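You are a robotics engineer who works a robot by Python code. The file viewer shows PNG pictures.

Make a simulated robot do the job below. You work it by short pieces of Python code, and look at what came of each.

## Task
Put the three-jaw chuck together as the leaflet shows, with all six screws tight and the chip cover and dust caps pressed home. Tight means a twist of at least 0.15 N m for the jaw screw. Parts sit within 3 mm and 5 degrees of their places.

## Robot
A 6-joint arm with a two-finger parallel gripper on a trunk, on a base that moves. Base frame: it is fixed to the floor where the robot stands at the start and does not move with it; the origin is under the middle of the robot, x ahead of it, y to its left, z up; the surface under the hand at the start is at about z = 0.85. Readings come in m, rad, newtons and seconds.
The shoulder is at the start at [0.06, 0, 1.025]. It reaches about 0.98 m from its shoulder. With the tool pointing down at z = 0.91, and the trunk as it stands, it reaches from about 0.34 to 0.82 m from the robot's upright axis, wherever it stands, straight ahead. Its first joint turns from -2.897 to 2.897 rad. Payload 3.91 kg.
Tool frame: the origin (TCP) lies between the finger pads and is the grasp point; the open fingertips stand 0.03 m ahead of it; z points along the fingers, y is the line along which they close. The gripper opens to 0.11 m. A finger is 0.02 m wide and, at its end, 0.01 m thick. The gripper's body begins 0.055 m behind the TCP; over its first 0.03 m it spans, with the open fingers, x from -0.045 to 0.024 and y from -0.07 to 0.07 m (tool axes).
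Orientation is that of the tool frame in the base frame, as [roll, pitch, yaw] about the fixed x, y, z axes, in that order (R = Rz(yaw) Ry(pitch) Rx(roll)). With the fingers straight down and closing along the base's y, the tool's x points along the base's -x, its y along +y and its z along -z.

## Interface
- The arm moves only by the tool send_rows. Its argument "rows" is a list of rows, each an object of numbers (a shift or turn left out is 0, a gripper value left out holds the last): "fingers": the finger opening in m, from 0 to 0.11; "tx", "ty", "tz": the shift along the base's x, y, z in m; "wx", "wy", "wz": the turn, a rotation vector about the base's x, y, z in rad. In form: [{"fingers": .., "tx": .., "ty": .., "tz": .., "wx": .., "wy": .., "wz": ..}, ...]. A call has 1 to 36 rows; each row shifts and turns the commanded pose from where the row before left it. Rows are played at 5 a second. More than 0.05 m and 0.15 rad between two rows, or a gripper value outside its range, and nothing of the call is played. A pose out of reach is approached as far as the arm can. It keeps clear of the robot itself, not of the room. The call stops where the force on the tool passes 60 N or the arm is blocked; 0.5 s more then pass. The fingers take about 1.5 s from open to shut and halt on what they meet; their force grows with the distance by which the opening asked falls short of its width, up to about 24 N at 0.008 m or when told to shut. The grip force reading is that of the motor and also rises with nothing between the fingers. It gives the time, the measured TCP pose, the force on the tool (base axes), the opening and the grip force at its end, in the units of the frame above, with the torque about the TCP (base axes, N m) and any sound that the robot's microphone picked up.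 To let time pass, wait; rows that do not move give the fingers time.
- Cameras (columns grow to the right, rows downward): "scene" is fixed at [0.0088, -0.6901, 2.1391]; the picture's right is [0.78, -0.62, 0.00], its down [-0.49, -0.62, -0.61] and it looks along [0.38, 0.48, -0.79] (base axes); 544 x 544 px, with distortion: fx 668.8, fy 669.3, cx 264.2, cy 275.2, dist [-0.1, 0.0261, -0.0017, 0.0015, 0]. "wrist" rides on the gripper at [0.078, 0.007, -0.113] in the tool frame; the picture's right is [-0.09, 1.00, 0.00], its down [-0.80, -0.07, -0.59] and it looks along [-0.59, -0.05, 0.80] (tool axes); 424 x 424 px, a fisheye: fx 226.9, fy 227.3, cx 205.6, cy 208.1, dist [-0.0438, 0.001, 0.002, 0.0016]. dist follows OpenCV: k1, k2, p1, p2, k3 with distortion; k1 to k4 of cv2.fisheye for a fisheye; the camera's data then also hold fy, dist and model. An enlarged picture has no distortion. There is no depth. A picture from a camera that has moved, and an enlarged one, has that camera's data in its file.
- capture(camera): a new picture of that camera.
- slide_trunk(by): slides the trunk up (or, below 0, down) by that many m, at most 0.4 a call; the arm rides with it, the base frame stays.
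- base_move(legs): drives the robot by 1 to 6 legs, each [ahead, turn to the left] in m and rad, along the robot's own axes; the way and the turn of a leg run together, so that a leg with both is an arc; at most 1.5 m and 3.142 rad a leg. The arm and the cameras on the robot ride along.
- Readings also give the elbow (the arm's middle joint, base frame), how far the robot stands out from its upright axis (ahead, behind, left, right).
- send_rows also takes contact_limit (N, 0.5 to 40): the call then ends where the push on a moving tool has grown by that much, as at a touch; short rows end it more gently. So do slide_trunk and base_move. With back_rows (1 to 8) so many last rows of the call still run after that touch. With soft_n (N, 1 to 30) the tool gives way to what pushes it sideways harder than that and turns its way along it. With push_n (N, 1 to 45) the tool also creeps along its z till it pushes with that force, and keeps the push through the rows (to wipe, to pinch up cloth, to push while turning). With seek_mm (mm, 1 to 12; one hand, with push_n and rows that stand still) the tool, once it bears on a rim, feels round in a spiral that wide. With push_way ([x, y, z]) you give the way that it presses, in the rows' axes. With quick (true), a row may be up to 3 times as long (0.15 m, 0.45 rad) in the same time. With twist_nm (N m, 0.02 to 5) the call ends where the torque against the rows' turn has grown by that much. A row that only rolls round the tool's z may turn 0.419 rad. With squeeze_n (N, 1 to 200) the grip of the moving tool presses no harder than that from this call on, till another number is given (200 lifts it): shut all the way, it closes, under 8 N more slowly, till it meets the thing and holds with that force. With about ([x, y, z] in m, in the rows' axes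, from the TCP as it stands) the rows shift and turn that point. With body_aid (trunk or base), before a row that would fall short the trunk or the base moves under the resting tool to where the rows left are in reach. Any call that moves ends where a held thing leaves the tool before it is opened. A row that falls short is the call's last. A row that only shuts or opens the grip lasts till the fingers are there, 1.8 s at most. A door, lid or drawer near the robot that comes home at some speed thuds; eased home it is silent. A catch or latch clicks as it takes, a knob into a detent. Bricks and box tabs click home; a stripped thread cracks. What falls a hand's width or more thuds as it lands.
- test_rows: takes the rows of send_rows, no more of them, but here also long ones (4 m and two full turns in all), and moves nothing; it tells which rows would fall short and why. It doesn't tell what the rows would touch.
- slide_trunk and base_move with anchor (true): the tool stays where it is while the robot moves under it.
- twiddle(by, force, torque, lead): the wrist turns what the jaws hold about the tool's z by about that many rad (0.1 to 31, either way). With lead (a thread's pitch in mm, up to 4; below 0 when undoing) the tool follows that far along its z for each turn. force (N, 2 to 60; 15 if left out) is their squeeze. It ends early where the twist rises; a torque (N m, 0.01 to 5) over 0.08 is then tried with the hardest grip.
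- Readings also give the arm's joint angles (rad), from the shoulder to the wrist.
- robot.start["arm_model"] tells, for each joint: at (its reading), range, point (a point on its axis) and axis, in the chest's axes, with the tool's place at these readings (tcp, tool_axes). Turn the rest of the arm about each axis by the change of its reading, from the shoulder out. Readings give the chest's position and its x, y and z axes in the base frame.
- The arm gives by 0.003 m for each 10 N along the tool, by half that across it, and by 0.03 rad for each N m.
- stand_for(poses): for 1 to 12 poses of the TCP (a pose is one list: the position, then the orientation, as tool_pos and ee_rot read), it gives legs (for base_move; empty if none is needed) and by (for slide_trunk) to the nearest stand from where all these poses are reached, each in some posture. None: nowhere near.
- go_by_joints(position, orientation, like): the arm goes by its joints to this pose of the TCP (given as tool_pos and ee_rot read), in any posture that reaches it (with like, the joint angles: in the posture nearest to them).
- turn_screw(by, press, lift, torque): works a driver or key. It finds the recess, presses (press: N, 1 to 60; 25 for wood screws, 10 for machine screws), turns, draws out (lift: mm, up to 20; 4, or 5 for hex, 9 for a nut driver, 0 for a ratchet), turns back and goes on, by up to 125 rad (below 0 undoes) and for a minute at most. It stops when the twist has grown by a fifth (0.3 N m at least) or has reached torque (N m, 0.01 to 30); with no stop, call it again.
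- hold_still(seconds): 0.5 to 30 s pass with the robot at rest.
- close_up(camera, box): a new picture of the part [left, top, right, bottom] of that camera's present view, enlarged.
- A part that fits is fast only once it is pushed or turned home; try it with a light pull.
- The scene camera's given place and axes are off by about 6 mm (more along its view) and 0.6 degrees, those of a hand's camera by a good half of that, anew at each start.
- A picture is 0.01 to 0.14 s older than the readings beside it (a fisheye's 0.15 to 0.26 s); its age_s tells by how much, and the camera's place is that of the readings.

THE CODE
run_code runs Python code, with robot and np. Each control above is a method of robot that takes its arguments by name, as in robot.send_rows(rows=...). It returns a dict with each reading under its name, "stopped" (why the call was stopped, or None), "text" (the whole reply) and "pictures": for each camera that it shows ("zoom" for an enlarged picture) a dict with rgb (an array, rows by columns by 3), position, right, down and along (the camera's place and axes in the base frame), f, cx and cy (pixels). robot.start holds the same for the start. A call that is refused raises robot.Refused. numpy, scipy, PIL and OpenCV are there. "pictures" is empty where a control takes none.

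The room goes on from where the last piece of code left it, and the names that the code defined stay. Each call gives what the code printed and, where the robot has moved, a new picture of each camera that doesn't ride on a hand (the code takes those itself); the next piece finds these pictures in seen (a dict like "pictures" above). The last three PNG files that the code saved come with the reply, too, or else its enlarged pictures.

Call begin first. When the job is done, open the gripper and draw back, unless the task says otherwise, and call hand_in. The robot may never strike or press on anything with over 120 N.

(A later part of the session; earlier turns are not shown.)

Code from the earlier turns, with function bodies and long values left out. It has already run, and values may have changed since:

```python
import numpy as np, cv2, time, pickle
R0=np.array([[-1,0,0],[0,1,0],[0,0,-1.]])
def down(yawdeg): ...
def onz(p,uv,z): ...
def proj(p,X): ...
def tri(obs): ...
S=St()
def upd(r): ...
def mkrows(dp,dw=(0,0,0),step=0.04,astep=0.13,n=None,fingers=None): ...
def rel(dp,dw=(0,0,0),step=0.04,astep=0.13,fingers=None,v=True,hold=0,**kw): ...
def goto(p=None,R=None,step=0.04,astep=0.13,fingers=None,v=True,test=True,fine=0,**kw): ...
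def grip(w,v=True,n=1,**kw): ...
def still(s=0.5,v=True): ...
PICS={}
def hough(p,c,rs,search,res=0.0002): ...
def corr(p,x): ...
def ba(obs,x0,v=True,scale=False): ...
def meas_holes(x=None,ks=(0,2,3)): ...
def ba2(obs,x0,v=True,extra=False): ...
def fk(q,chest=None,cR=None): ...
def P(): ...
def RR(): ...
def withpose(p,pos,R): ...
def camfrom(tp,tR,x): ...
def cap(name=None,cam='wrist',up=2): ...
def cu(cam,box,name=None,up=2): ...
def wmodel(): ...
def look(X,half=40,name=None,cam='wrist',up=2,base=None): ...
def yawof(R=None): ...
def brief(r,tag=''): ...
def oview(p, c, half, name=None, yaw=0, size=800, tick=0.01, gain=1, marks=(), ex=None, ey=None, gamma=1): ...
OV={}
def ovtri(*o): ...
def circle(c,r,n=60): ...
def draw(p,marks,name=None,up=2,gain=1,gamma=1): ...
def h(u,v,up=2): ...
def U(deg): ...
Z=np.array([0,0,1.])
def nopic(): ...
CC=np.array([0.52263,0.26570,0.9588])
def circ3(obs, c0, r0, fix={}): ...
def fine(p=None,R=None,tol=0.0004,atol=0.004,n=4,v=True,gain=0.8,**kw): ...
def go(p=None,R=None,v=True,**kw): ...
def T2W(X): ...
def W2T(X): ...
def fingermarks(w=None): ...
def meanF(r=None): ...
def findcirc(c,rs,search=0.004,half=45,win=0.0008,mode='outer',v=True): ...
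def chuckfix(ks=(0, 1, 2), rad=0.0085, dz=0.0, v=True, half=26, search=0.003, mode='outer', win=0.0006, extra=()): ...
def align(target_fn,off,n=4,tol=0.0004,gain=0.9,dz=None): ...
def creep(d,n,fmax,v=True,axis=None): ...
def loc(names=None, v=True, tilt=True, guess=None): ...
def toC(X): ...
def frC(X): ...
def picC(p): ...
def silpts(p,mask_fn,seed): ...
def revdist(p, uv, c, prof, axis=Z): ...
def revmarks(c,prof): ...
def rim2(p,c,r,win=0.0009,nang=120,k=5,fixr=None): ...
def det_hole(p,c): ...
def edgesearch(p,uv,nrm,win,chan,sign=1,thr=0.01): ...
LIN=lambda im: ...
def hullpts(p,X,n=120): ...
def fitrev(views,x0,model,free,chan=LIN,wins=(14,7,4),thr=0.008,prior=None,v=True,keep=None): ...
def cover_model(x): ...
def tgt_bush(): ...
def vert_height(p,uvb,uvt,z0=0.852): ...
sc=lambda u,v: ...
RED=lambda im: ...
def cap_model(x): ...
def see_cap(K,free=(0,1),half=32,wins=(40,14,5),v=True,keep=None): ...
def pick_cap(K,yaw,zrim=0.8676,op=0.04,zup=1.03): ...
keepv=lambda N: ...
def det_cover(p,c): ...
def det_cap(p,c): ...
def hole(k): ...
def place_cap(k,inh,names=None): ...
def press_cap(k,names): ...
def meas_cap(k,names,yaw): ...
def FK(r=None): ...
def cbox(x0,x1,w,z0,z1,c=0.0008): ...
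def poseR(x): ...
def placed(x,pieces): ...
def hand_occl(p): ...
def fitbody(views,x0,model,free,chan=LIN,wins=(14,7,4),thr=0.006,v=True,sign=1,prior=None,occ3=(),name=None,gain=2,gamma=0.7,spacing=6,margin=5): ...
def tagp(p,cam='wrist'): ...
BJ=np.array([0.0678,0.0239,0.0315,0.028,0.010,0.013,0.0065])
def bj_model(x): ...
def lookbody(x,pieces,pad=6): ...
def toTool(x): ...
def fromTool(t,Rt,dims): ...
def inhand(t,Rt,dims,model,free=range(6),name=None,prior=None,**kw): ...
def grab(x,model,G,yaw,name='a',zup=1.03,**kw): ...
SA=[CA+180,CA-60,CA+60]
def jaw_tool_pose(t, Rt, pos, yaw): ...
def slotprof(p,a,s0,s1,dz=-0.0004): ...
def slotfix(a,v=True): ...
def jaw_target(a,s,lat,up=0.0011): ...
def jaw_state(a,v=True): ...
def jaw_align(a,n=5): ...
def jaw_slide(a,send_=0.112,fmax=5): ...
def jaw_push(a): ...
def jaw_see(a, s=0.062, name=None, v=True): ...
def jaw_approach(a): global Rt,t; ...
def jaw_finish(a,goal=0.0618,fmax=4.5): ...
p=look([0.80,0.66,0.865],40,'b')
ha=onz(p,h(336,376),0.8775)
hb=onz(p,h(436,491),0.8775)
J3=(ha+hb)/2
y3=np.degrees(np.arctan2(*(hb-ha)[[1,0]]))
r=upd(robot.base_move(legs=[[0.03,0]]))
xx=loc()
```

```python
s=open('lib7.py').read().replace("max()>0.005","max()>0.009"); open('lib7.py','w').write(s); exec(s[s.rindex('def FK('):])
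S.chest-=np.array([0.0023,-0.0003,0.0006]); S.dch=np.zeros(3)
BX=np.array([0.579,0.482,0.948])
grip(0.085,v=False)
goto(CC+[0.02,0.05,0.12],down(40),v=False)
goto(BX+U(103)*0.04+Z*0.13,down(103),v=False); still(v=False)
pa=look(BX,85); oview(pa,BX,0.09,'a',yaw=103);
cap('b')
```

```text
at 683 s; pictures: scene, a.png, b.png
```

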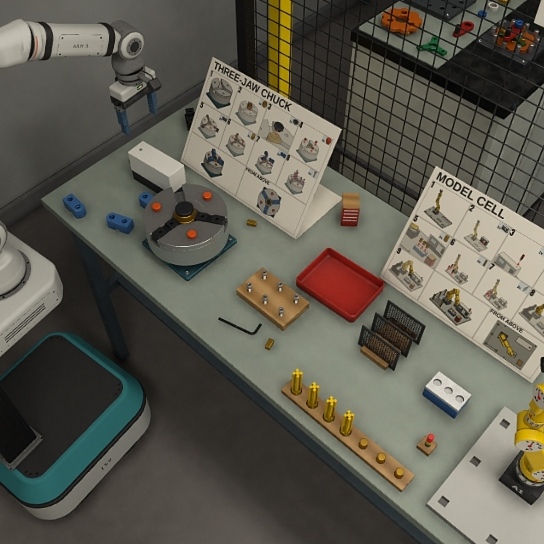

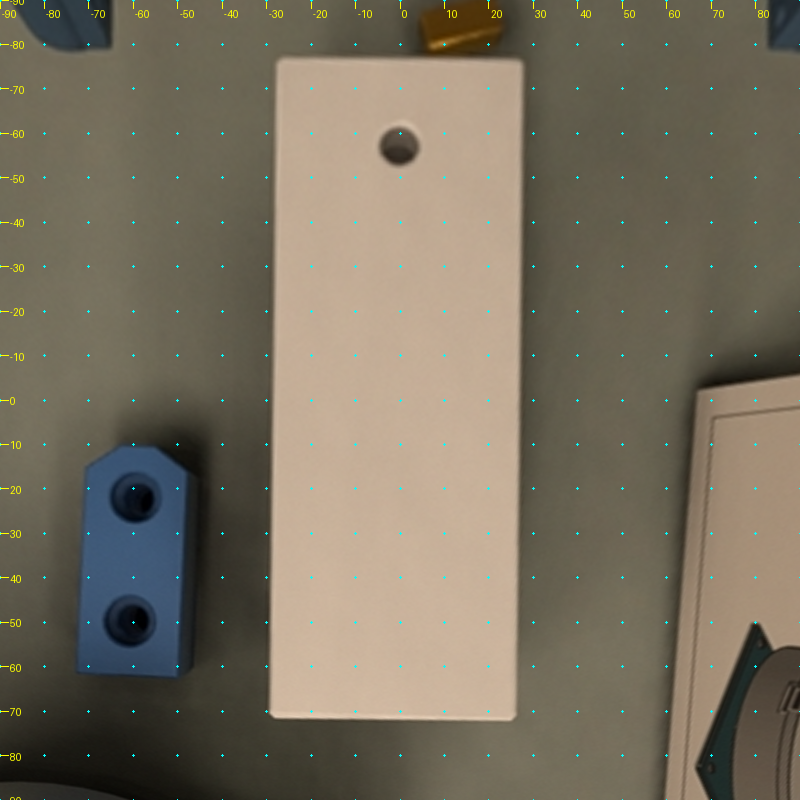

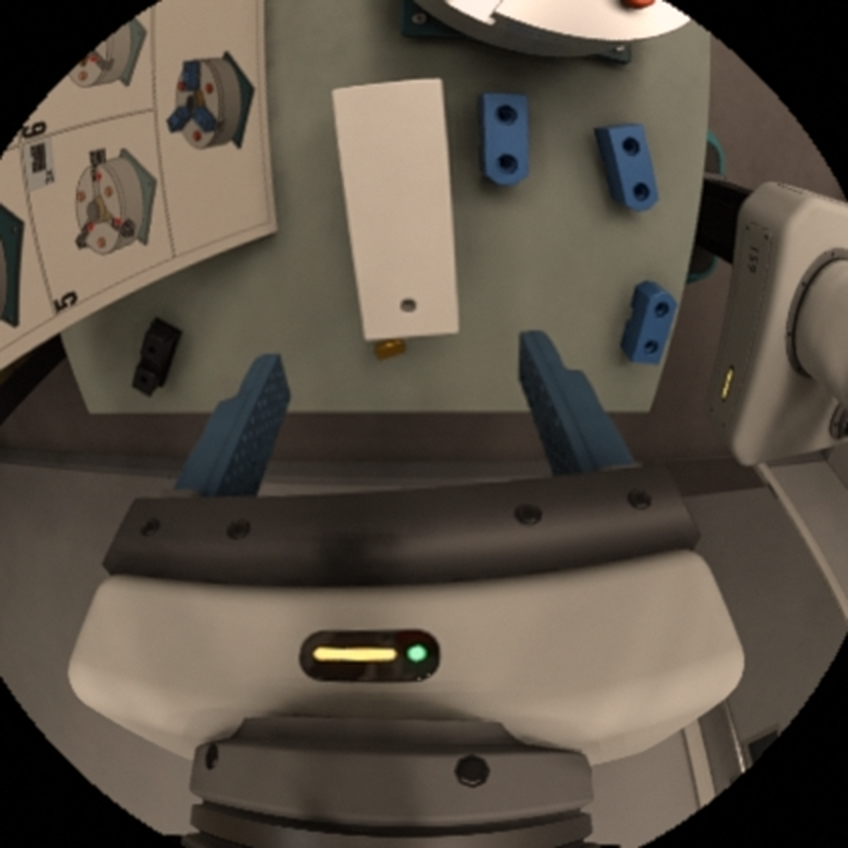

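```python
BX=OV['a']['to'](396.5,389); BYAW=102.3; print(BX)
BOXHOLE=(OV['a']['p'],proj(OV['a']['p'],OV['a']['to'](399,146)))
go(np.r_[BX[:2],1.01],down(BYAW))
ph=look(OV['a']['to'](399,146),30)
b=hough(ph,OV['a']['to'](399,146),np.arange(0.004,0.005,0.0002),0.006); print(tri([BOXHOLE,(ph,proj(ph,b[1]))]),b)
r=goto(np.r_[BX[:2],0.948],down(BYAW),step=0.006,contact_limit=4)
assert not r['stopped']
grip(0.0,n=2); r=still()
BOXP=P().copy(); BOXR=RR().copy()
r=rel([0,0,0.008],step=0.002,hold=2); r=still()
cu('scene',[110,100,210,200],'a')
```

```text
[0.5777 0.4842 0.948 ]
fine 3 p [0.5775 0.4837 1.0096] err mm [-0.14 -0.56 -0.42] mrad [-4.  -2.5 -0.1]
(array([0.5657, 0.5394, 0.9435]), [np.float64(9.37276705523923e-06), np.float64(9.372767055187552e-06)]) (np.float32(0.9728104), array([0.5661, 0.536 , 0.948 ]), np.float64(0.004399999999999999))
 t 689.7 p [0.5783 0.4848 0.9469] yaw 102.39 z [-0.006  0.001 -1.   ] F [1.1, -0.3, 0.3] T [-0.01, 0.02, 0.02] w 0.0854 g 0.1 stop: None
 t 691.1 p [0.5781 0.4848 0.9481] yaw 102.39 z [-0.003  0.001 -1.   ] F [-0.6, -0.1, 1.2] T [0.03, -0.02, 0.03] w 0.056 g 23.7 stop: None
    mean force: [-0.35, -0.02, 0.22]
 t 691.6 p [0.5781 0.4849 0.9481] yaw 102.41 z [-0.004  0.002 -1.   ] F [-0.6, 0.6, -0.5] T [0.05, -0.03, 0.0] w 0.056 g 23.9 stop: None
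    mean force: [-1.0, 0.08, 0.9]
 t 693.2 p [0.5783 0.4849 0.9552] yaw 102.39 z [-0.006  0.001 -1.   ] F [0.2, 0.5, -4.4] T [0.03, 0.02, 0.0] w 0.056 g 23.7 stop: None
    mean force: [0.35, 0.28, -4.78]
 t 693.7 p [0.5782 0.4849 0.9553] yaw 102.39 z [-0.006  0.001 -1.   ] F [0.0, 0.1, -3.7] T [0.03, 0.0, 0.01] w 0.056 g 23.6 stop: None
    mean force: [0.02, -0.41, -4.82]
at 694 s; pictures: scene, a.png
```

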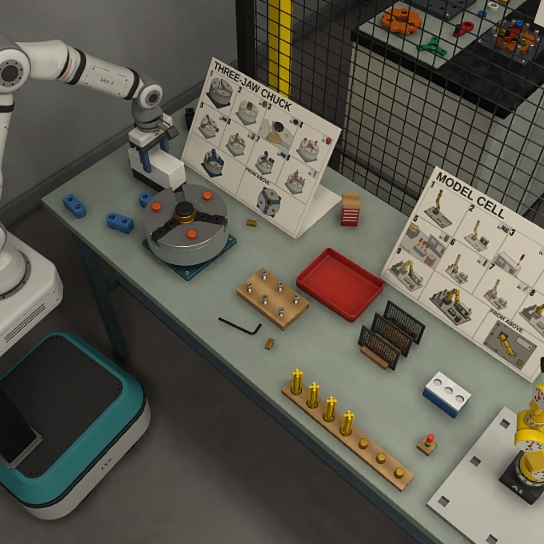

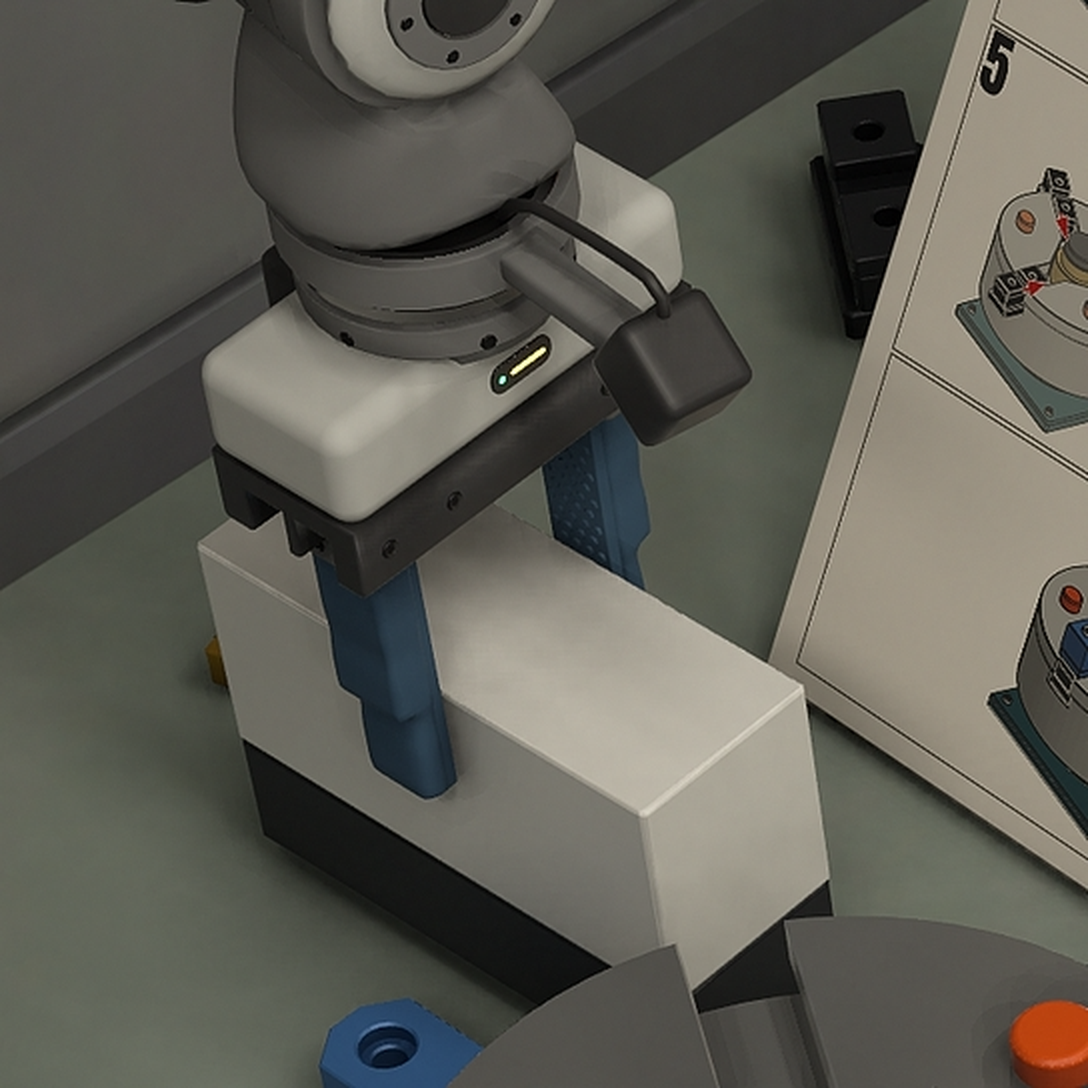

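```python
dB=U(BYAW)*0.032+U(BYAW-90)*0.012
r=rel(dB,step=0.004,contact_limit=3,hold=1)
r=rel([0,0,-0.012],step=0.001,contact_limit=5); r=still()
BOXP2=P().copy()
grip(0.08)
rel([0,0,0.12],step=0.02,v=False)
grip(0.045,v=False)
x0=np.r_[J3[:2],0.849,np.radians(y3),0,0,BJ]
G=x0[:3]+U(y3)*0.020+Z*0.042
goto([0.68,0.66,1.08],down(y3),v=False)
print(robot.test_rows(rows=mkrows(np.r_[G[:2],1.05]-P())+mkrows([0,0,G[2]-1.05]))['text'])
goto([0.75,0.665,1.06],down(y3),v=False); still()
cap('a'); p=lookbody(x0,bj_model(x0),pad=12); x1=fitbody([p],x0,bj_model,[0,1,2,3],name='b',prior={2:0.001},wins=(30,14,7,4),gain=3)
print(S.last['elbow'],S.last['joint angles'])
```

```text
t 695.9 p [0.5839 0.5193 0.9553] yaw 102.39 z [-0.003  0.001 -1.   ] F [-0.7, 0.1, -4.7] T [-0.03, 0.02, -0.02] w 0.056 g 24.3 stop: None
 t 698.1 p [0.5833 0.5182 0.9488] yaw 102.33 z [-0.004  0.001 -1.   ] F [-0.3, 0.7, -3.4] T [0.0, 0.0, 0.01] w 0.056 g 24.4 stop: stopped in row 9: the force on the tool changed by as much as was asked; the commanded pose now lies on the row's line, as far along as the tool got
    stopped in row 9: the force on the tool changed by as much as was asked; the commanded pose now lies on the row's line, as far along as the tool got
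 t 698.6 p [0.5833 0.5182 0.9488] yaw 102.33 z [-0.004  0.001 -1.   ] F [-0.1, 1.4, -4.0] T [0.03, -0.02, 0.0] w 0.056 g 23.8 stop: None
    mean force: [0.09, 0.2, -3.8]
 t 699.5 p [0.5842 0.5183 0.9486] yaw 102.33 z [-0.002  0.001 -1.   ] F [-0.4, 0.6, -0.5] T [0.0, -0.01, -0.03] w 0.0798 g 0.0 stop: None
    mean force: [0.07, 0.07, -0.9]
every row is in reach
 t 705.0 p [0.7484 0.664  1.0591] yaw 63.08 z [ 0.008 -0.001 -1.   ] F [0.3, 0.0, -0.3] T [-0.01, 0.01, -0.01] w 0.045 g 0.1 stop: None
    mean force: [-0.14, 0.22, -0.13]
fit [0.7901 0.6419 0.8493] ypr [63.3  0.   0. ] [67.8 23.9 31.8 28.  10.  13.   6.5] med res mm 0.065 n 113
[0.3913, 0.5586, 1.2865] [-0.037, 0.773, 0.0, 0.951, -0.003, 1.41, -0.815]
at 705 s; pictures: scene, a.png, b.png
```

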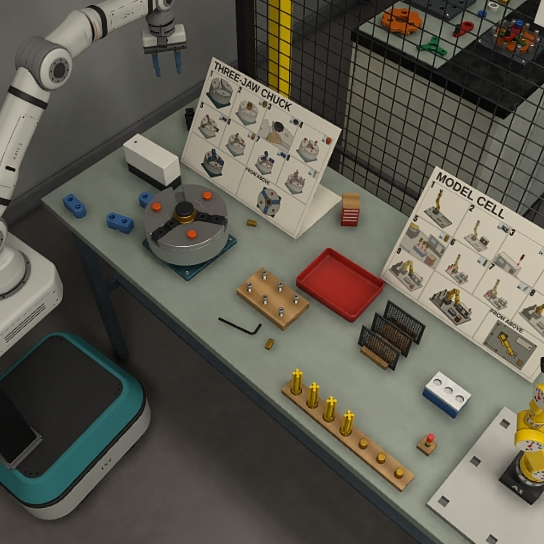

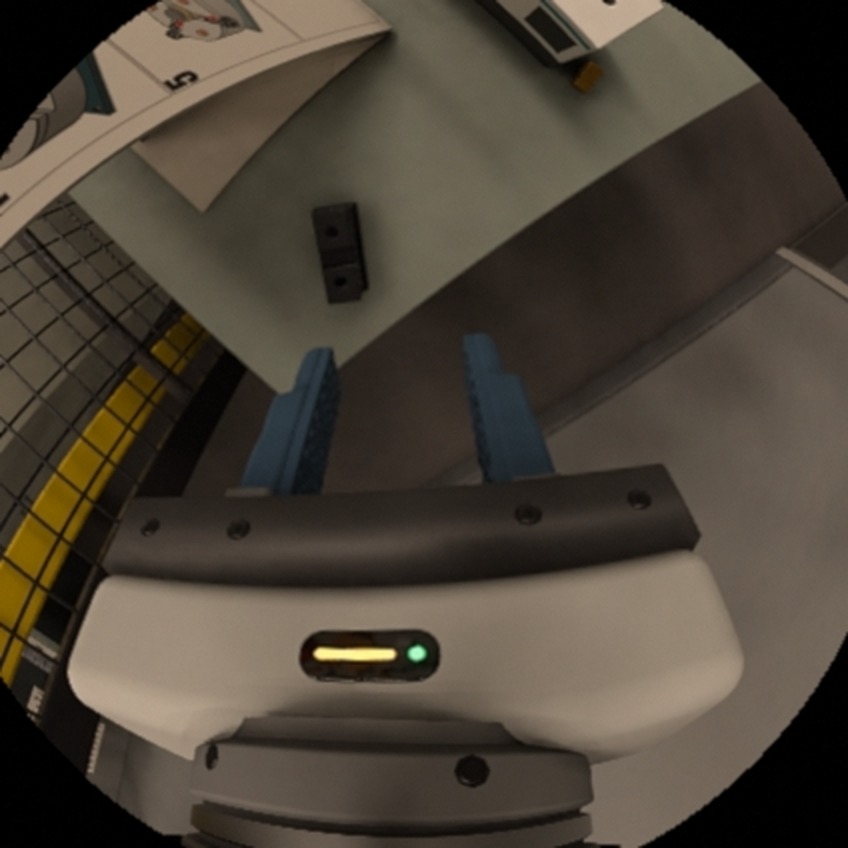

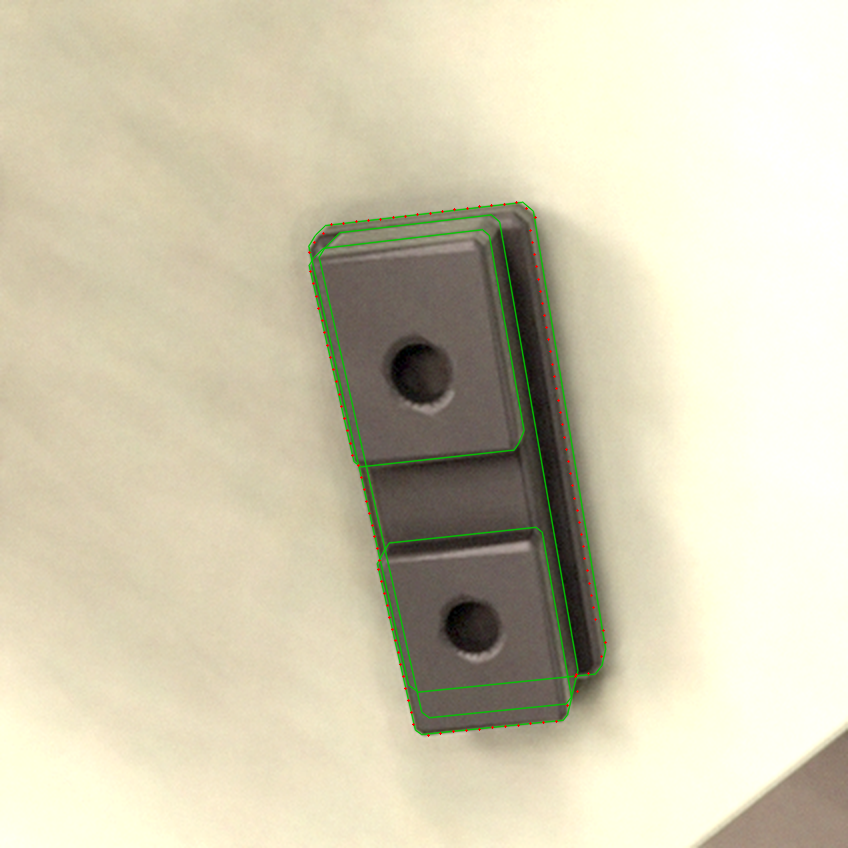

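```python
print('bench back edge',onz(PICS['a'],h(283,398),0.85),onz(PICS['a'],h(70,192),0.85))
ya=np.degrees(x1[3]); G=x1[:3]+U(ya)*0.020+Z*0.042
r=goto(np.r_[G[:2],1.05],down(ya),step=0.005,contact_limit=3)
assert not r['stopped']
r=goto(G+Z*0.03,down(ya),step=0.005,contact_limit=3)
assert not r['stopped']
still(v=False)
p=lookbody(x1,bj_model(x1)); x2_=fitbody([p],x1,bj_model,[0,1,2,3],name='a',prior={2:0.001},gain=3)
print(np.array(S.last['tool_pos'])-P())
```

```text
bench back edge [0.915  0.7185 0.85  ] [0.9476 0.4382 0.85  ]
 t 707.7 p [0.7998 0.6613 1.0509] yaw 63.11 z [ 0.001  0.002 -1.   ] F [-0.5, -0.3, -0.8] T [-0.01, 0.0, 0.01] w 0.045 g 0.0 stop: None
 t 713.4 p [0.8003 0.6586 0.9222] yaw 63.62 z [ 0.  0. -1.] F [-0.6, -0.6, 0.4] T [0.02, 0.02, -0.01] w 0.045 g 0.0 stop: None
fit [0.7895 0.6422 0.8494] ypr [63.33  0.    0.  ] [67.8 23.9 31.8 28.  10.  13.   6.5] med res mm 0.050 n 159
[0.0007 0.     0.001 ]
at 714 s; pictures: scene, a.png
```

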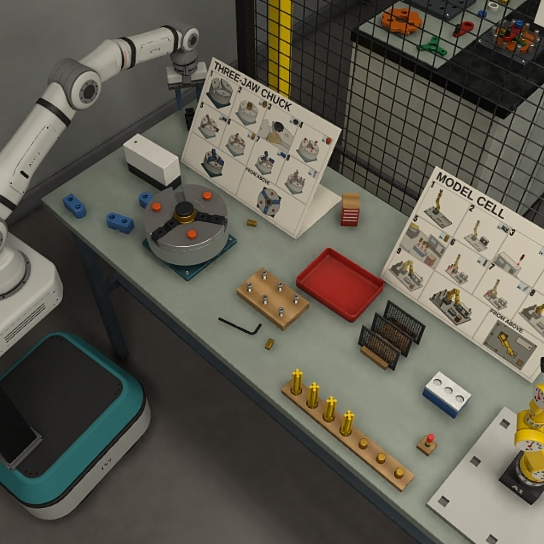

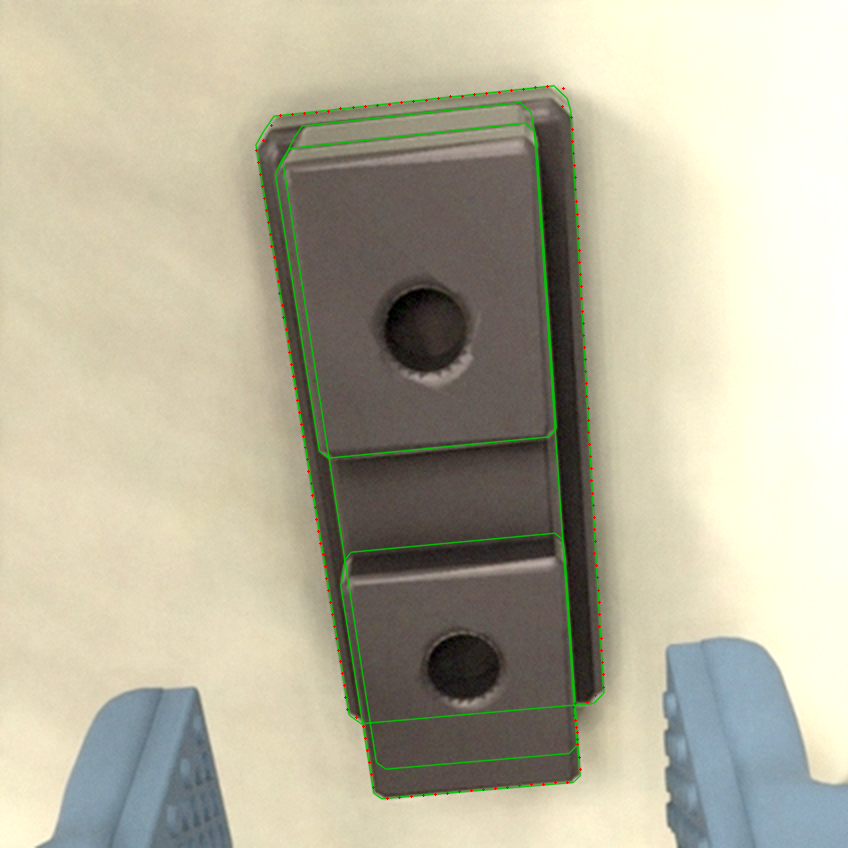

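```python
ya=np.degrees(x2_[3]); G=x2_[:3]+U(ya)*0.020+Z*0.042
t,Rt=grab(x2_,bj_model,G,ya,zup=0.96,gain=3)
goto([0.74,0.675,1.04],down(ya),step=0.02,v=False)
goto([0.63,0.62,1.06],down(67),step=0.03,v=False); still(v=False)
t,Rt,x=inhand(np.array([0.02,0,0.042]),R0.copy(),BJ,bj_model,name='b')
goto([0.58,0.45,1.06],down(67),step=0.03,v=False)
a=SA[2]; S.dz=0
tp,R=jaw_target(a,0.141,0.0)
goto(tp+Z*0.05-U(a)*0.062,R,v=False); still(v=False); zs=[loc()[2]]
rel(U(a)*0.008,v=False); still(v=False); xx=loc(); zs.append(xx[2]); S.dz=np.mean(zs)
lat=xx[:3]@U(a+90); ds=xx[:3]@U(a)
tp,R=jaw_target(a,0.140+ds,lat)
goto(tp+Z*0.035,R,step=0.02,v=False); still(v=False)
cap('a'); cu('scene',[130,130,210,210],'c')
```

```text
fine 1 p [0.798  0.6603 0.8906] err mm [-0.45  0.22 -0.77] mrad [ 0.1 -0.3  5. ]
fit [0.7892 0.6409 0.849 ] ypr [63.33  0.    0.  ] [67.8 23.9 31.8 28.  10.  13.   6.5] med res mm 0.049 n 161
 t 719.1 p [0.7987 0.6604 0.8909] yaw 63.62 z [ 0.  0. -1.] F [-0.4, -0.7, 1.3] T [-0.02, -0.02, 0.01] w 0.0243 g 23.6 stop: None
    mean force: [0.1, -0.21, -0.15]
fit [0.7892 0.6419 0.8497] ypr [63.3  0.   0. ] [67.8 23.9 31.8 28.  10.  13.   6.5] med res mm 0.039 n 112
  at grip mm [20.86  0.24 41.17] rel ypr [-0.32  0.01  0.01]
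 t 721.7 p [0.7988 0.6586 0.9588] yaw 63.53 z [-0.005 -0.003 -1.   ] F [0.3, 0.1, -3.4] T [0.04, -0.04, 0.02] w 0.0239 g 23.7 stop: None
    mean force: [0.18, -0.15, -3.65]
fit [0.6224 0.6005 1.0198] ypr [66.55  0.63 -0.25] [67.8 23.9 31.8 28.  10.  13.   6.5] med res mm 0.007 n 110
  in hand mm [20.85  0.1  41.42] rel ypr [-0.45  0.88 -0.37]
  loc d [-0.63 -0.07  0.  ] rot [-0. -0.  1.] res 0.00 [('c0', 10.5, 1.0), ('c1', 10.5, 1.0)]
  loc d [-0.38 -0.17  0.24] rot [ 0.  -0.   1.1] res 0.00 [('c0', 10.5, 1.0), ('c1', 10.5, 1.0)]
at 731 s; pictures: scene, b.png, a.png, c.png
```

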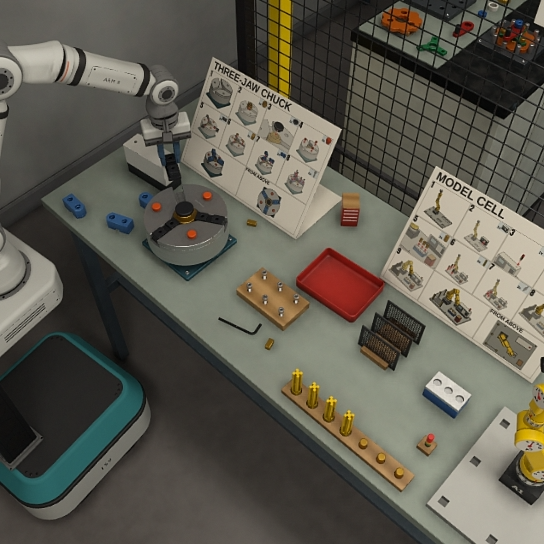

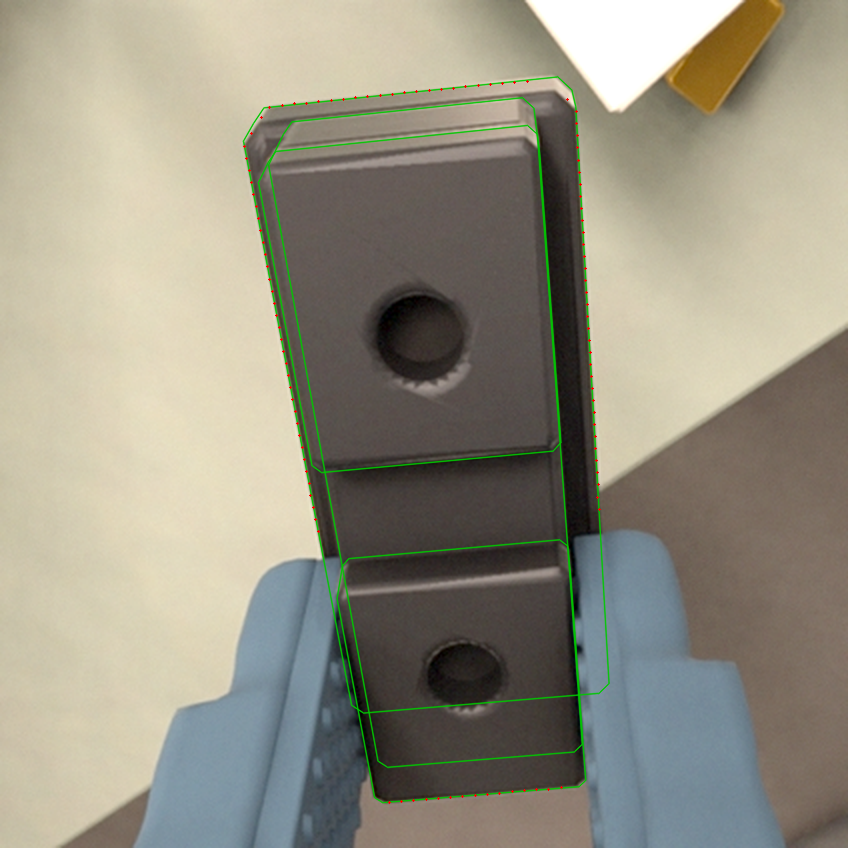

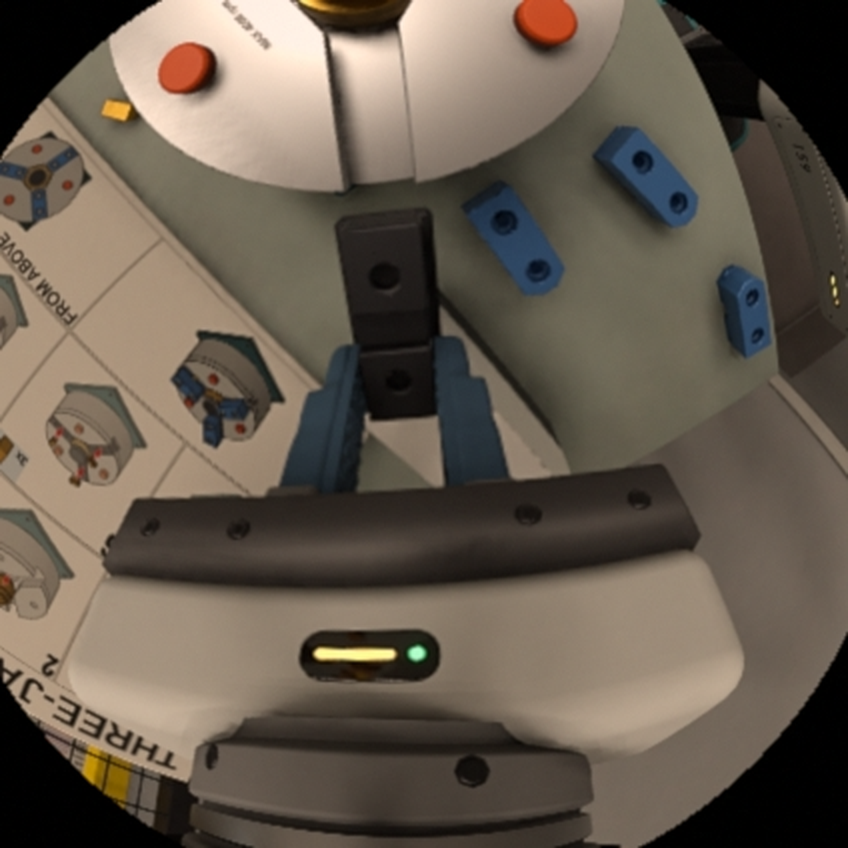

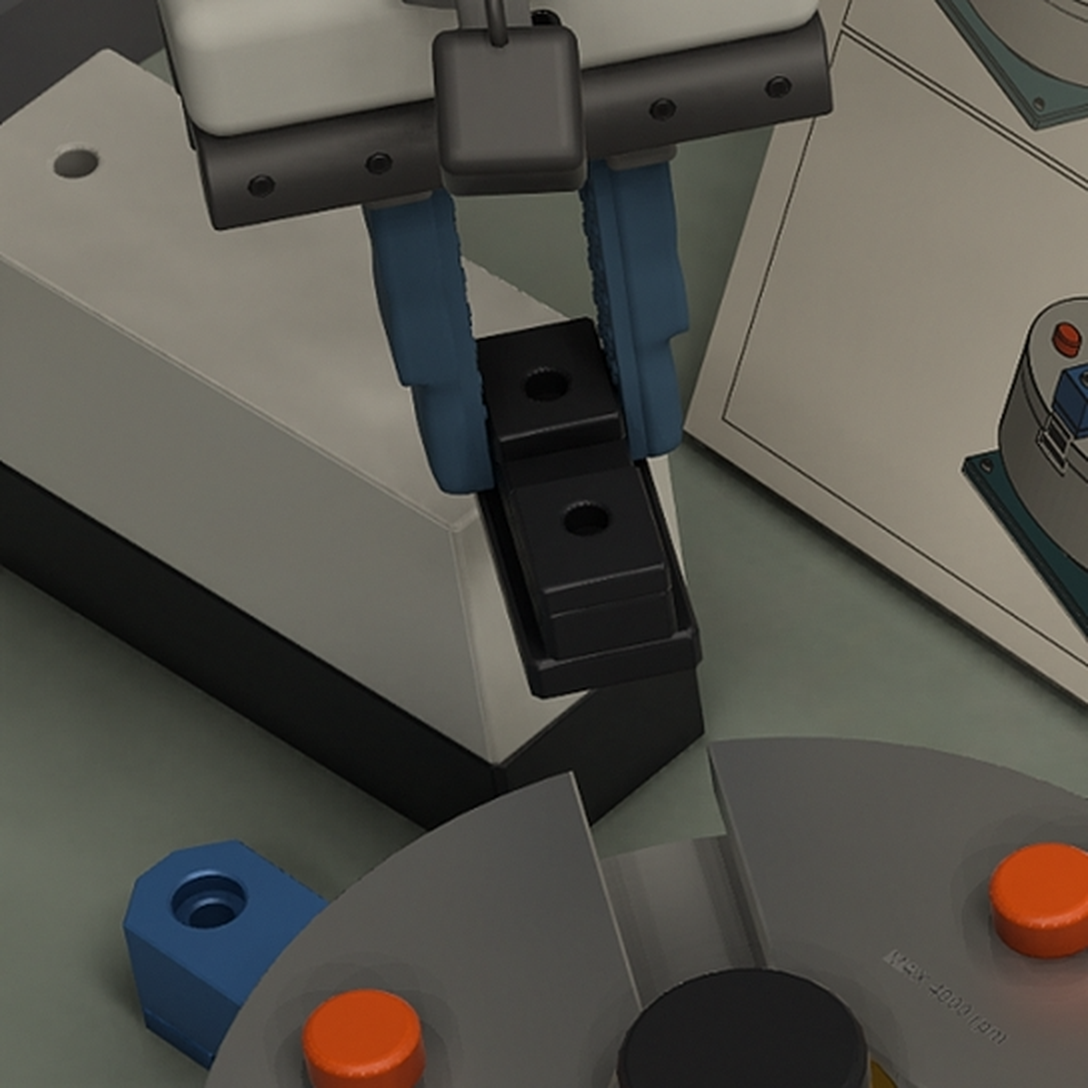

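```python
t,Rt,x=inhand(t,R0.copy(),BJ,bj_model,name='b',prior={2:0.0005,4:0.005,5:0.01})
tp,R=jaw_target(a,0.140+ds,lat)
r=goto(tp,R,step=0.004,contact_limit=3); still(v=False)
assert not r['stopped']
e=jaw_align(a,n=4)
look(CC+U(a)*0.1,60,'a')
```

```text
fit [0.5747 0.3956 0.9698] ypr [67.34 -0.6  -0.22] [67.8 23.9 31.8 28.  10.  13.   6.5] med res mm 0.006 n 115
  in hand mm [20.79  0.08 41.34] rel ypr [-0.38  0.13 -0.64]
 t 733.4 p [0.5858 0.4129 0.9758] yaw 67.72 z [-0.006  0.01  -1.   ] F [-0.5, 1.1, -4.1] T [0.06, -0.05, 0.01] w 0.0242 g 24.1 stop: None
  slot lat [1.1  1.15 1.1 ]
  nose s 105.7 lat -2.20 up 0.72 yaw -0.06 pitch -0.26 roll -0.01
  slot lat [1.05 1.05 0.95]
  nose s 105.2 lat -0.22 up 1.12 yaw -0.15 pitch 0.11 roll 0.13
at 735 s; pictures: scene, b.png, a.png
```

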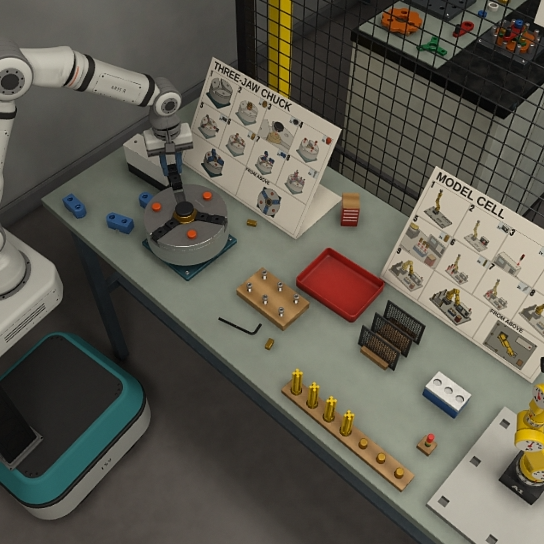

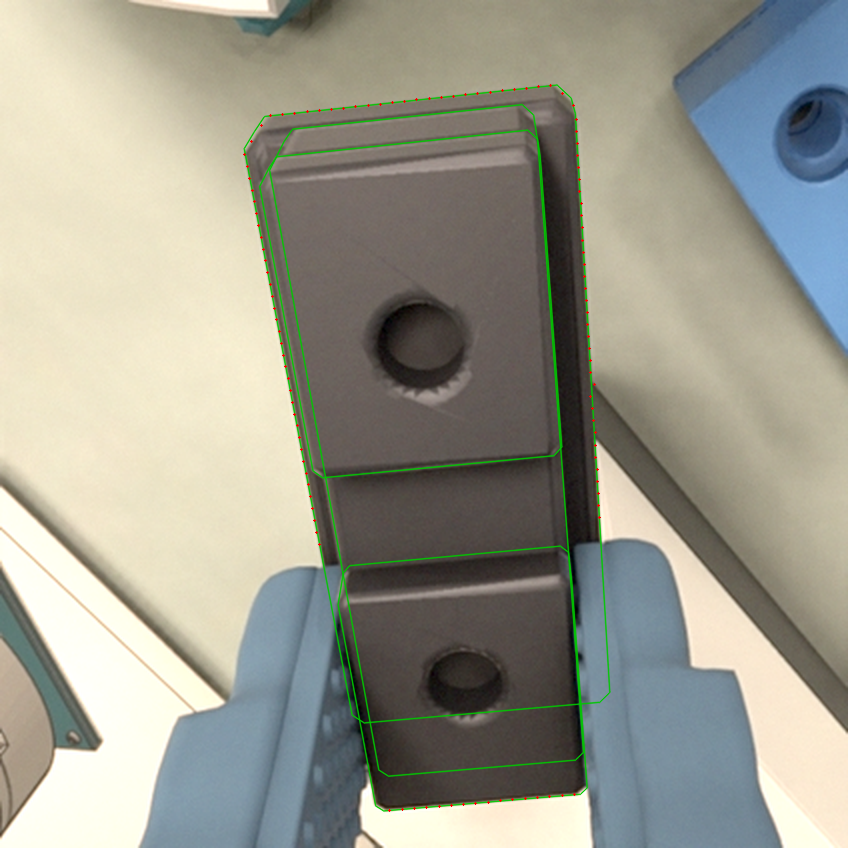

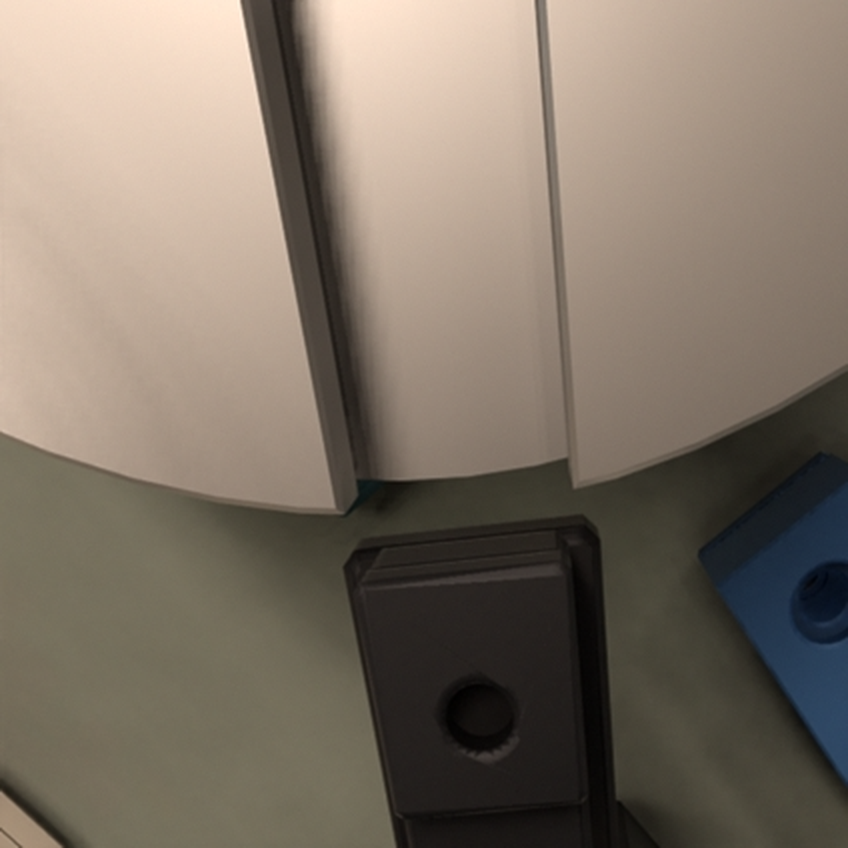

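```python
ok=jaw_slide(a); print(ok)
if ok:
    F0=jaw_push(a)
    jaw_finish(a,goal=0.0625)
```

```text
nose s 103.9 z 0.9767 F(out,lat,up) [-0.1  0.1 -0.2] [0.11, -0.07, -0.03]
   nose s 102.9 z 0.9773 F(out,lat,up) [ 0.  -0.3  0.1] [0.09, -0.03, 0.02]
   nose s 100.1 z 0.9766 F(out,lat,up) [-0.2  0.1  0.3] [0.05, -0.02, 0.01]
   nose s 98.5 z 0.9757 F(out,lat,up) [ 0.1 -0.   0.2] [0.06, -0.06, 0.01]
   nose s 96.1 z 0.9760 F(out,lat,up) [-0.1  0.2 -1. ] [0.09, -0.1, 0.0]
   nose s 94.4 z 0.9763 F(out,lat,up) [-0.4 -0.3 -1. ] [0.15, -0.11, 0.03]
   nose s 92.3 z 0.9766 F(out,lat,up) [-0.1 -0.8 -1.2] [0.13, -0.09, 0.01]
   nose s 89.9 z 0.9764 F(out,lat,up) [ 0.1 -0.7 -1.1] [0.12, -0.07, -0.01]
   nose s 85.4 z 0.9766 F(out,lat,up) [ 0.2 -1.7 -1.6] [0.09, -0.14, 0.07]
   nose s 79.4 z 0.9769 F(out,lat,up) [ 0.8 -1.9 -1.4] [0.11, -0.1, 0.05]
   nose s 72.2 z 0.9768 F(out,lat,up) [ 0.2 -1.2 -0.8] [0.09, -0.09, 0.02]
   nose s 66.3 z 0.9766 F(out,lat,up) [ 0.3 -1.7 -0.5] [0.06, -0.12, 0.08]
   nose s 60.5 z 0.9769 F(out,lat,up) [ 0.4 -0.9 -1.3] [0.1, -0.05, 0.05]
   nose s 58.5 z 0.9766 F(out,lat,up) [ 0.  -1.  -1.3] [0.08, -0.1, 0.02]
True
 t 754.5 p [0.5644 0.3685 0.9752] yaw 67.67 z [-0.014  0.005 -1.   ] F [0.1, -0.2, -0.1] T [0.0, 0.0, 0.02] w 0.0357 g 0.0 stop: None
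    mean force: [0.09, 0.18, -0.79]
  slot lat [1.55 1.55 1.4 ]
fine 2 p [0.5765 0.3995 0.9812] err mm [-0.35 -0.48 -0.74] mrad [-7.3 -0.5 -2.4]
 t 763.7 p [0.5648 0.3711 0.9823] yaw 67.19 z [ 0.002 -0.006 -1.   ] F [0.8, 1.8, -0.3] T [0.0, -0.01, 0.0] w 0.0 g 18.3 stop: None
    mean force: [0.26, 0.65, 0.1]
  jaw holes (s,lat,r,score) [[50.7, 1.23, 4.0, 0.85], [86.49, 0.17, 4.4, 0.77]]
   F -0.5
  jaw holes (s,lat,r,score) [[48.59, 1.1, 3.9, 0.85], [84.7, 0.06, 3.8, 0.76]]
   F -0.3
  jaw holes (s,lat,r,score) [[46.8, 1.01, 3.9, 0.86], [82.63, -0.15, 4.2, 0.77]]
   F 0.2
  jaw holes (s,lat,r,score) [[45.89, 0.88, 3.9, 0.85], [81.74, -0.05, 4.3, 0.78]]
   F 0.1
  jaw holes (s,lat,r,score) [[45.12, 1.01, 3.9, 0.86], [81.32, 0.01, 3.9, 0.78]]
   F 0.0
  jaw holes (s,lat,r,score) [[43.98, 1.01, 3.9, 0.85], [79.6, 0.09, 4.1, 0.77]]
  loc d [-0.56 -0.03  0.11] rot [ 0.  -0.   1.2] res 0.00 [('c0', 10.5, 1.0), ('c1', 10.5, 1.0)]
  jaw holes (s,lat,r,score) [[43.93, 0.95, 3.9, 0.86], [79.75, 0.33, 4.2, 0.78]]
at 769 s; pictures: scene, a.png
```

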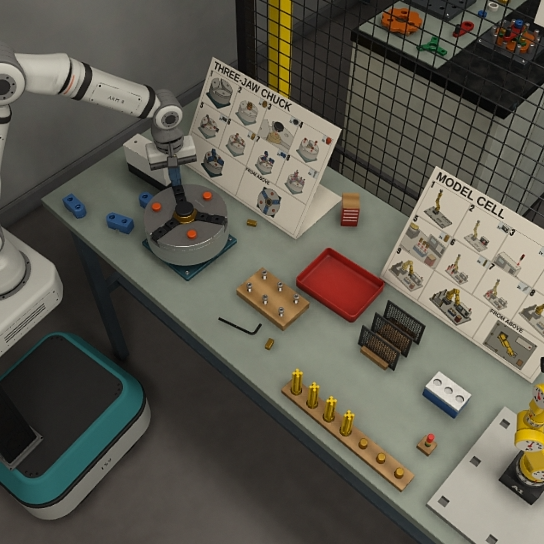

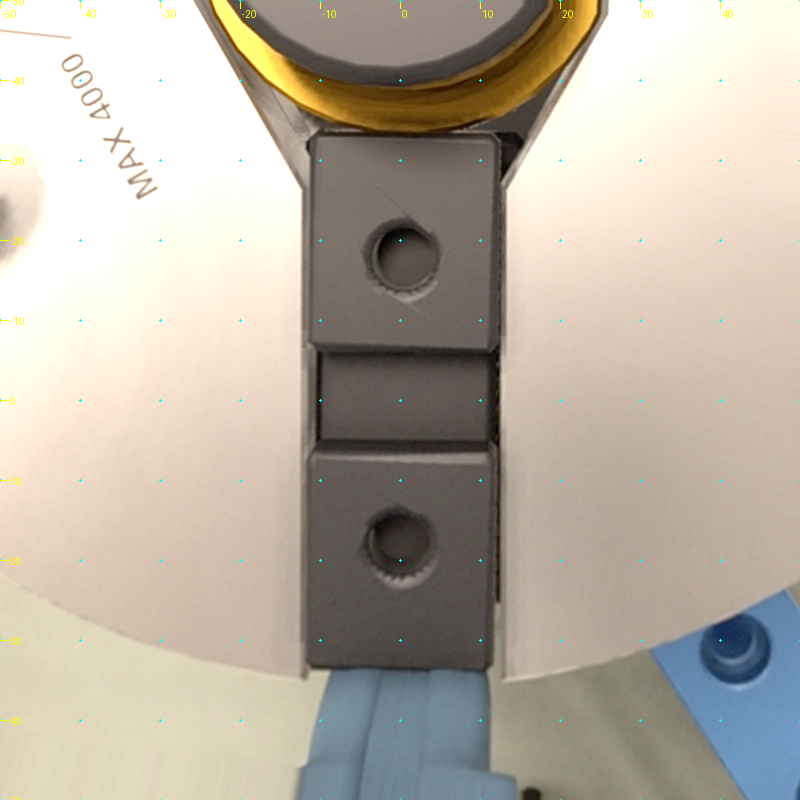

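```python
rel(U(a)*0.010,step=0.004,v=False)
rel([0,0,0.08],step=0.02,v=False)
grip(0.085,v=False)
goto(np.r_[BOXP2[:2],1.06],down(BYAW),v=False)
go(np.r_[BOXP2[:2],1.01],down(BYAW))
p=look(np.r_[BOXP2[:2],0.946],110); oview(p,np.r_[BOXP2[:2],0.946],0.09,'a',yaw=BYAW);
```

```text
fine 3 p [0.5834 0.5172 1.0102] err mm [ 0.09 -1.01  0.21] mrad [ 1.8 -1.3 -6.2]
at 778 s; pictures: scene, a.png
```

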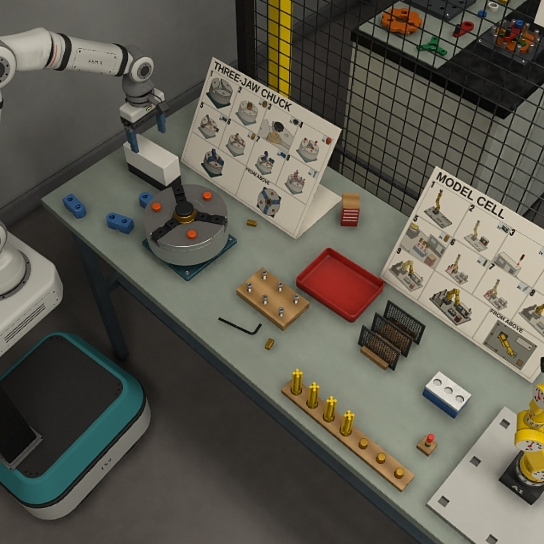

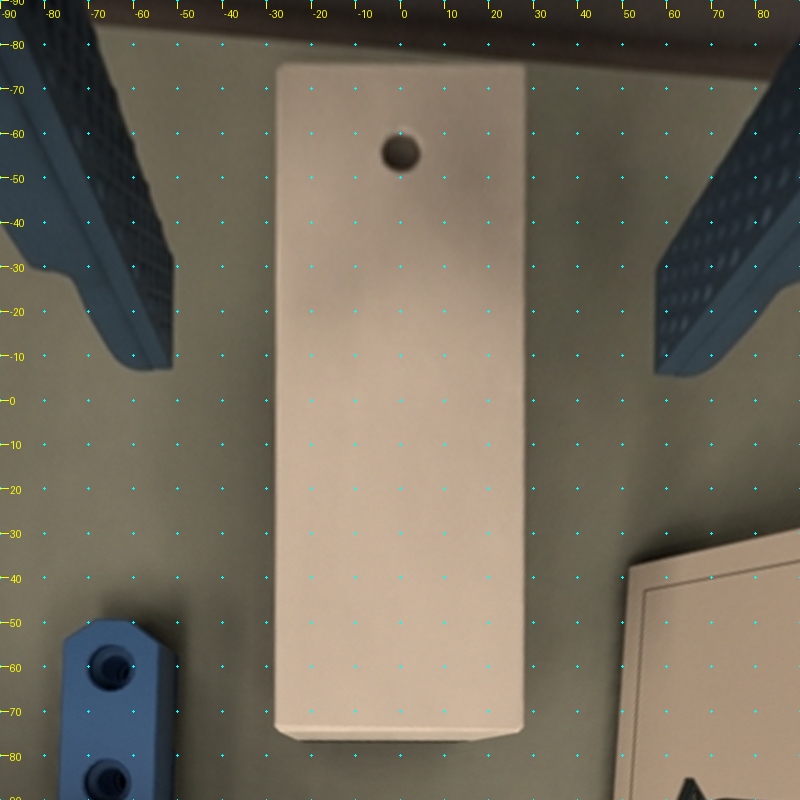

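```python
r=goto(np.r_[BOXP2[:2],0.948],down(BYAW),step=0.006,contact_limit=4,v=False)
assert not r['stopped']
grip(0.0,n=2,v=False)
r=rel([0,0,0.008],step=0.002,hold=2,v=False)
d=BOXP-P(); d[2]=0
r=rel(d,step=0.004,contact_limit=3,hold=1)
r=rel([0,0,-0.012],step=0.001,contact_limit=5,v=False); r=still()
rel([0,0,-0.001],v=False,hold=1)
grip(0.08)
rel([0,0,0.09],step=0.02,v=False)
grip(0.045,v=False)
KY=np.array([0.568,0.612,0.861])
goto([0.60,0.66,1.03],down(60),v=False); goto([0.60,0.675,0.97],down(60),v=False); still(v=False)
pa=look(KY,30); oview(pa,KY,0.025,'a',tick=0.005)
goto([0.57,0.64,1.02],down(0),v=False); goto([0.50,0.64,0.99],down(-20),v=False); still(v=False)
pb=look(KY,28,'b')
```

```text
t 786.1 p [0.5774 0.4848 0.9542] yaw 102.45 z [-0.004  0.001 -1.   ] F [-0.1, 0.2, -3.0] T [0.0, 0.03, 0.0] w 0.0559 g 24.2 stop: None
 t 789.0 p [0.5781 0.4858 0.9463] yaw 102.50 z [-0.005  0.001 -1.   ] F [0.7, 0.3, -4.6] T [0.0, -0.03, 0.0] w 0.0559 g 23.7 stop: stopped in row 12: the force on the tool changed by as much as was asked; the commanded pose now lies on the row's line, as far along as the tool got
    stopped in row 12: the force on the tool changed by as much as was asked; the commanded pose now lies on the row's line, as far along as the tool got
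 t 789.5 p [0.5781 0.4858 0.9463] yaw 102.50 z [-0.005  0.001 -1.   ] F [0.4, -0.1, -5.3] T [0.01, 0.0, 0.01] w 0.0559 g 23.9 stop: None
    mean force: [0.06, 0.0, -4.29]
 t 791.1 p [0.5788 0.4862 0.947 ] yaw 102.45 z [-0.003  0.001 -1.   ] F [0.3, -0.9, -0.8] T [0.01, -0.02, 0.02] w 0.0799 g 0.1 stop: None
    mean force: [-0.13, -0.04, -0.87]
at 800 s; pictures: scene, a.png, b.png
```

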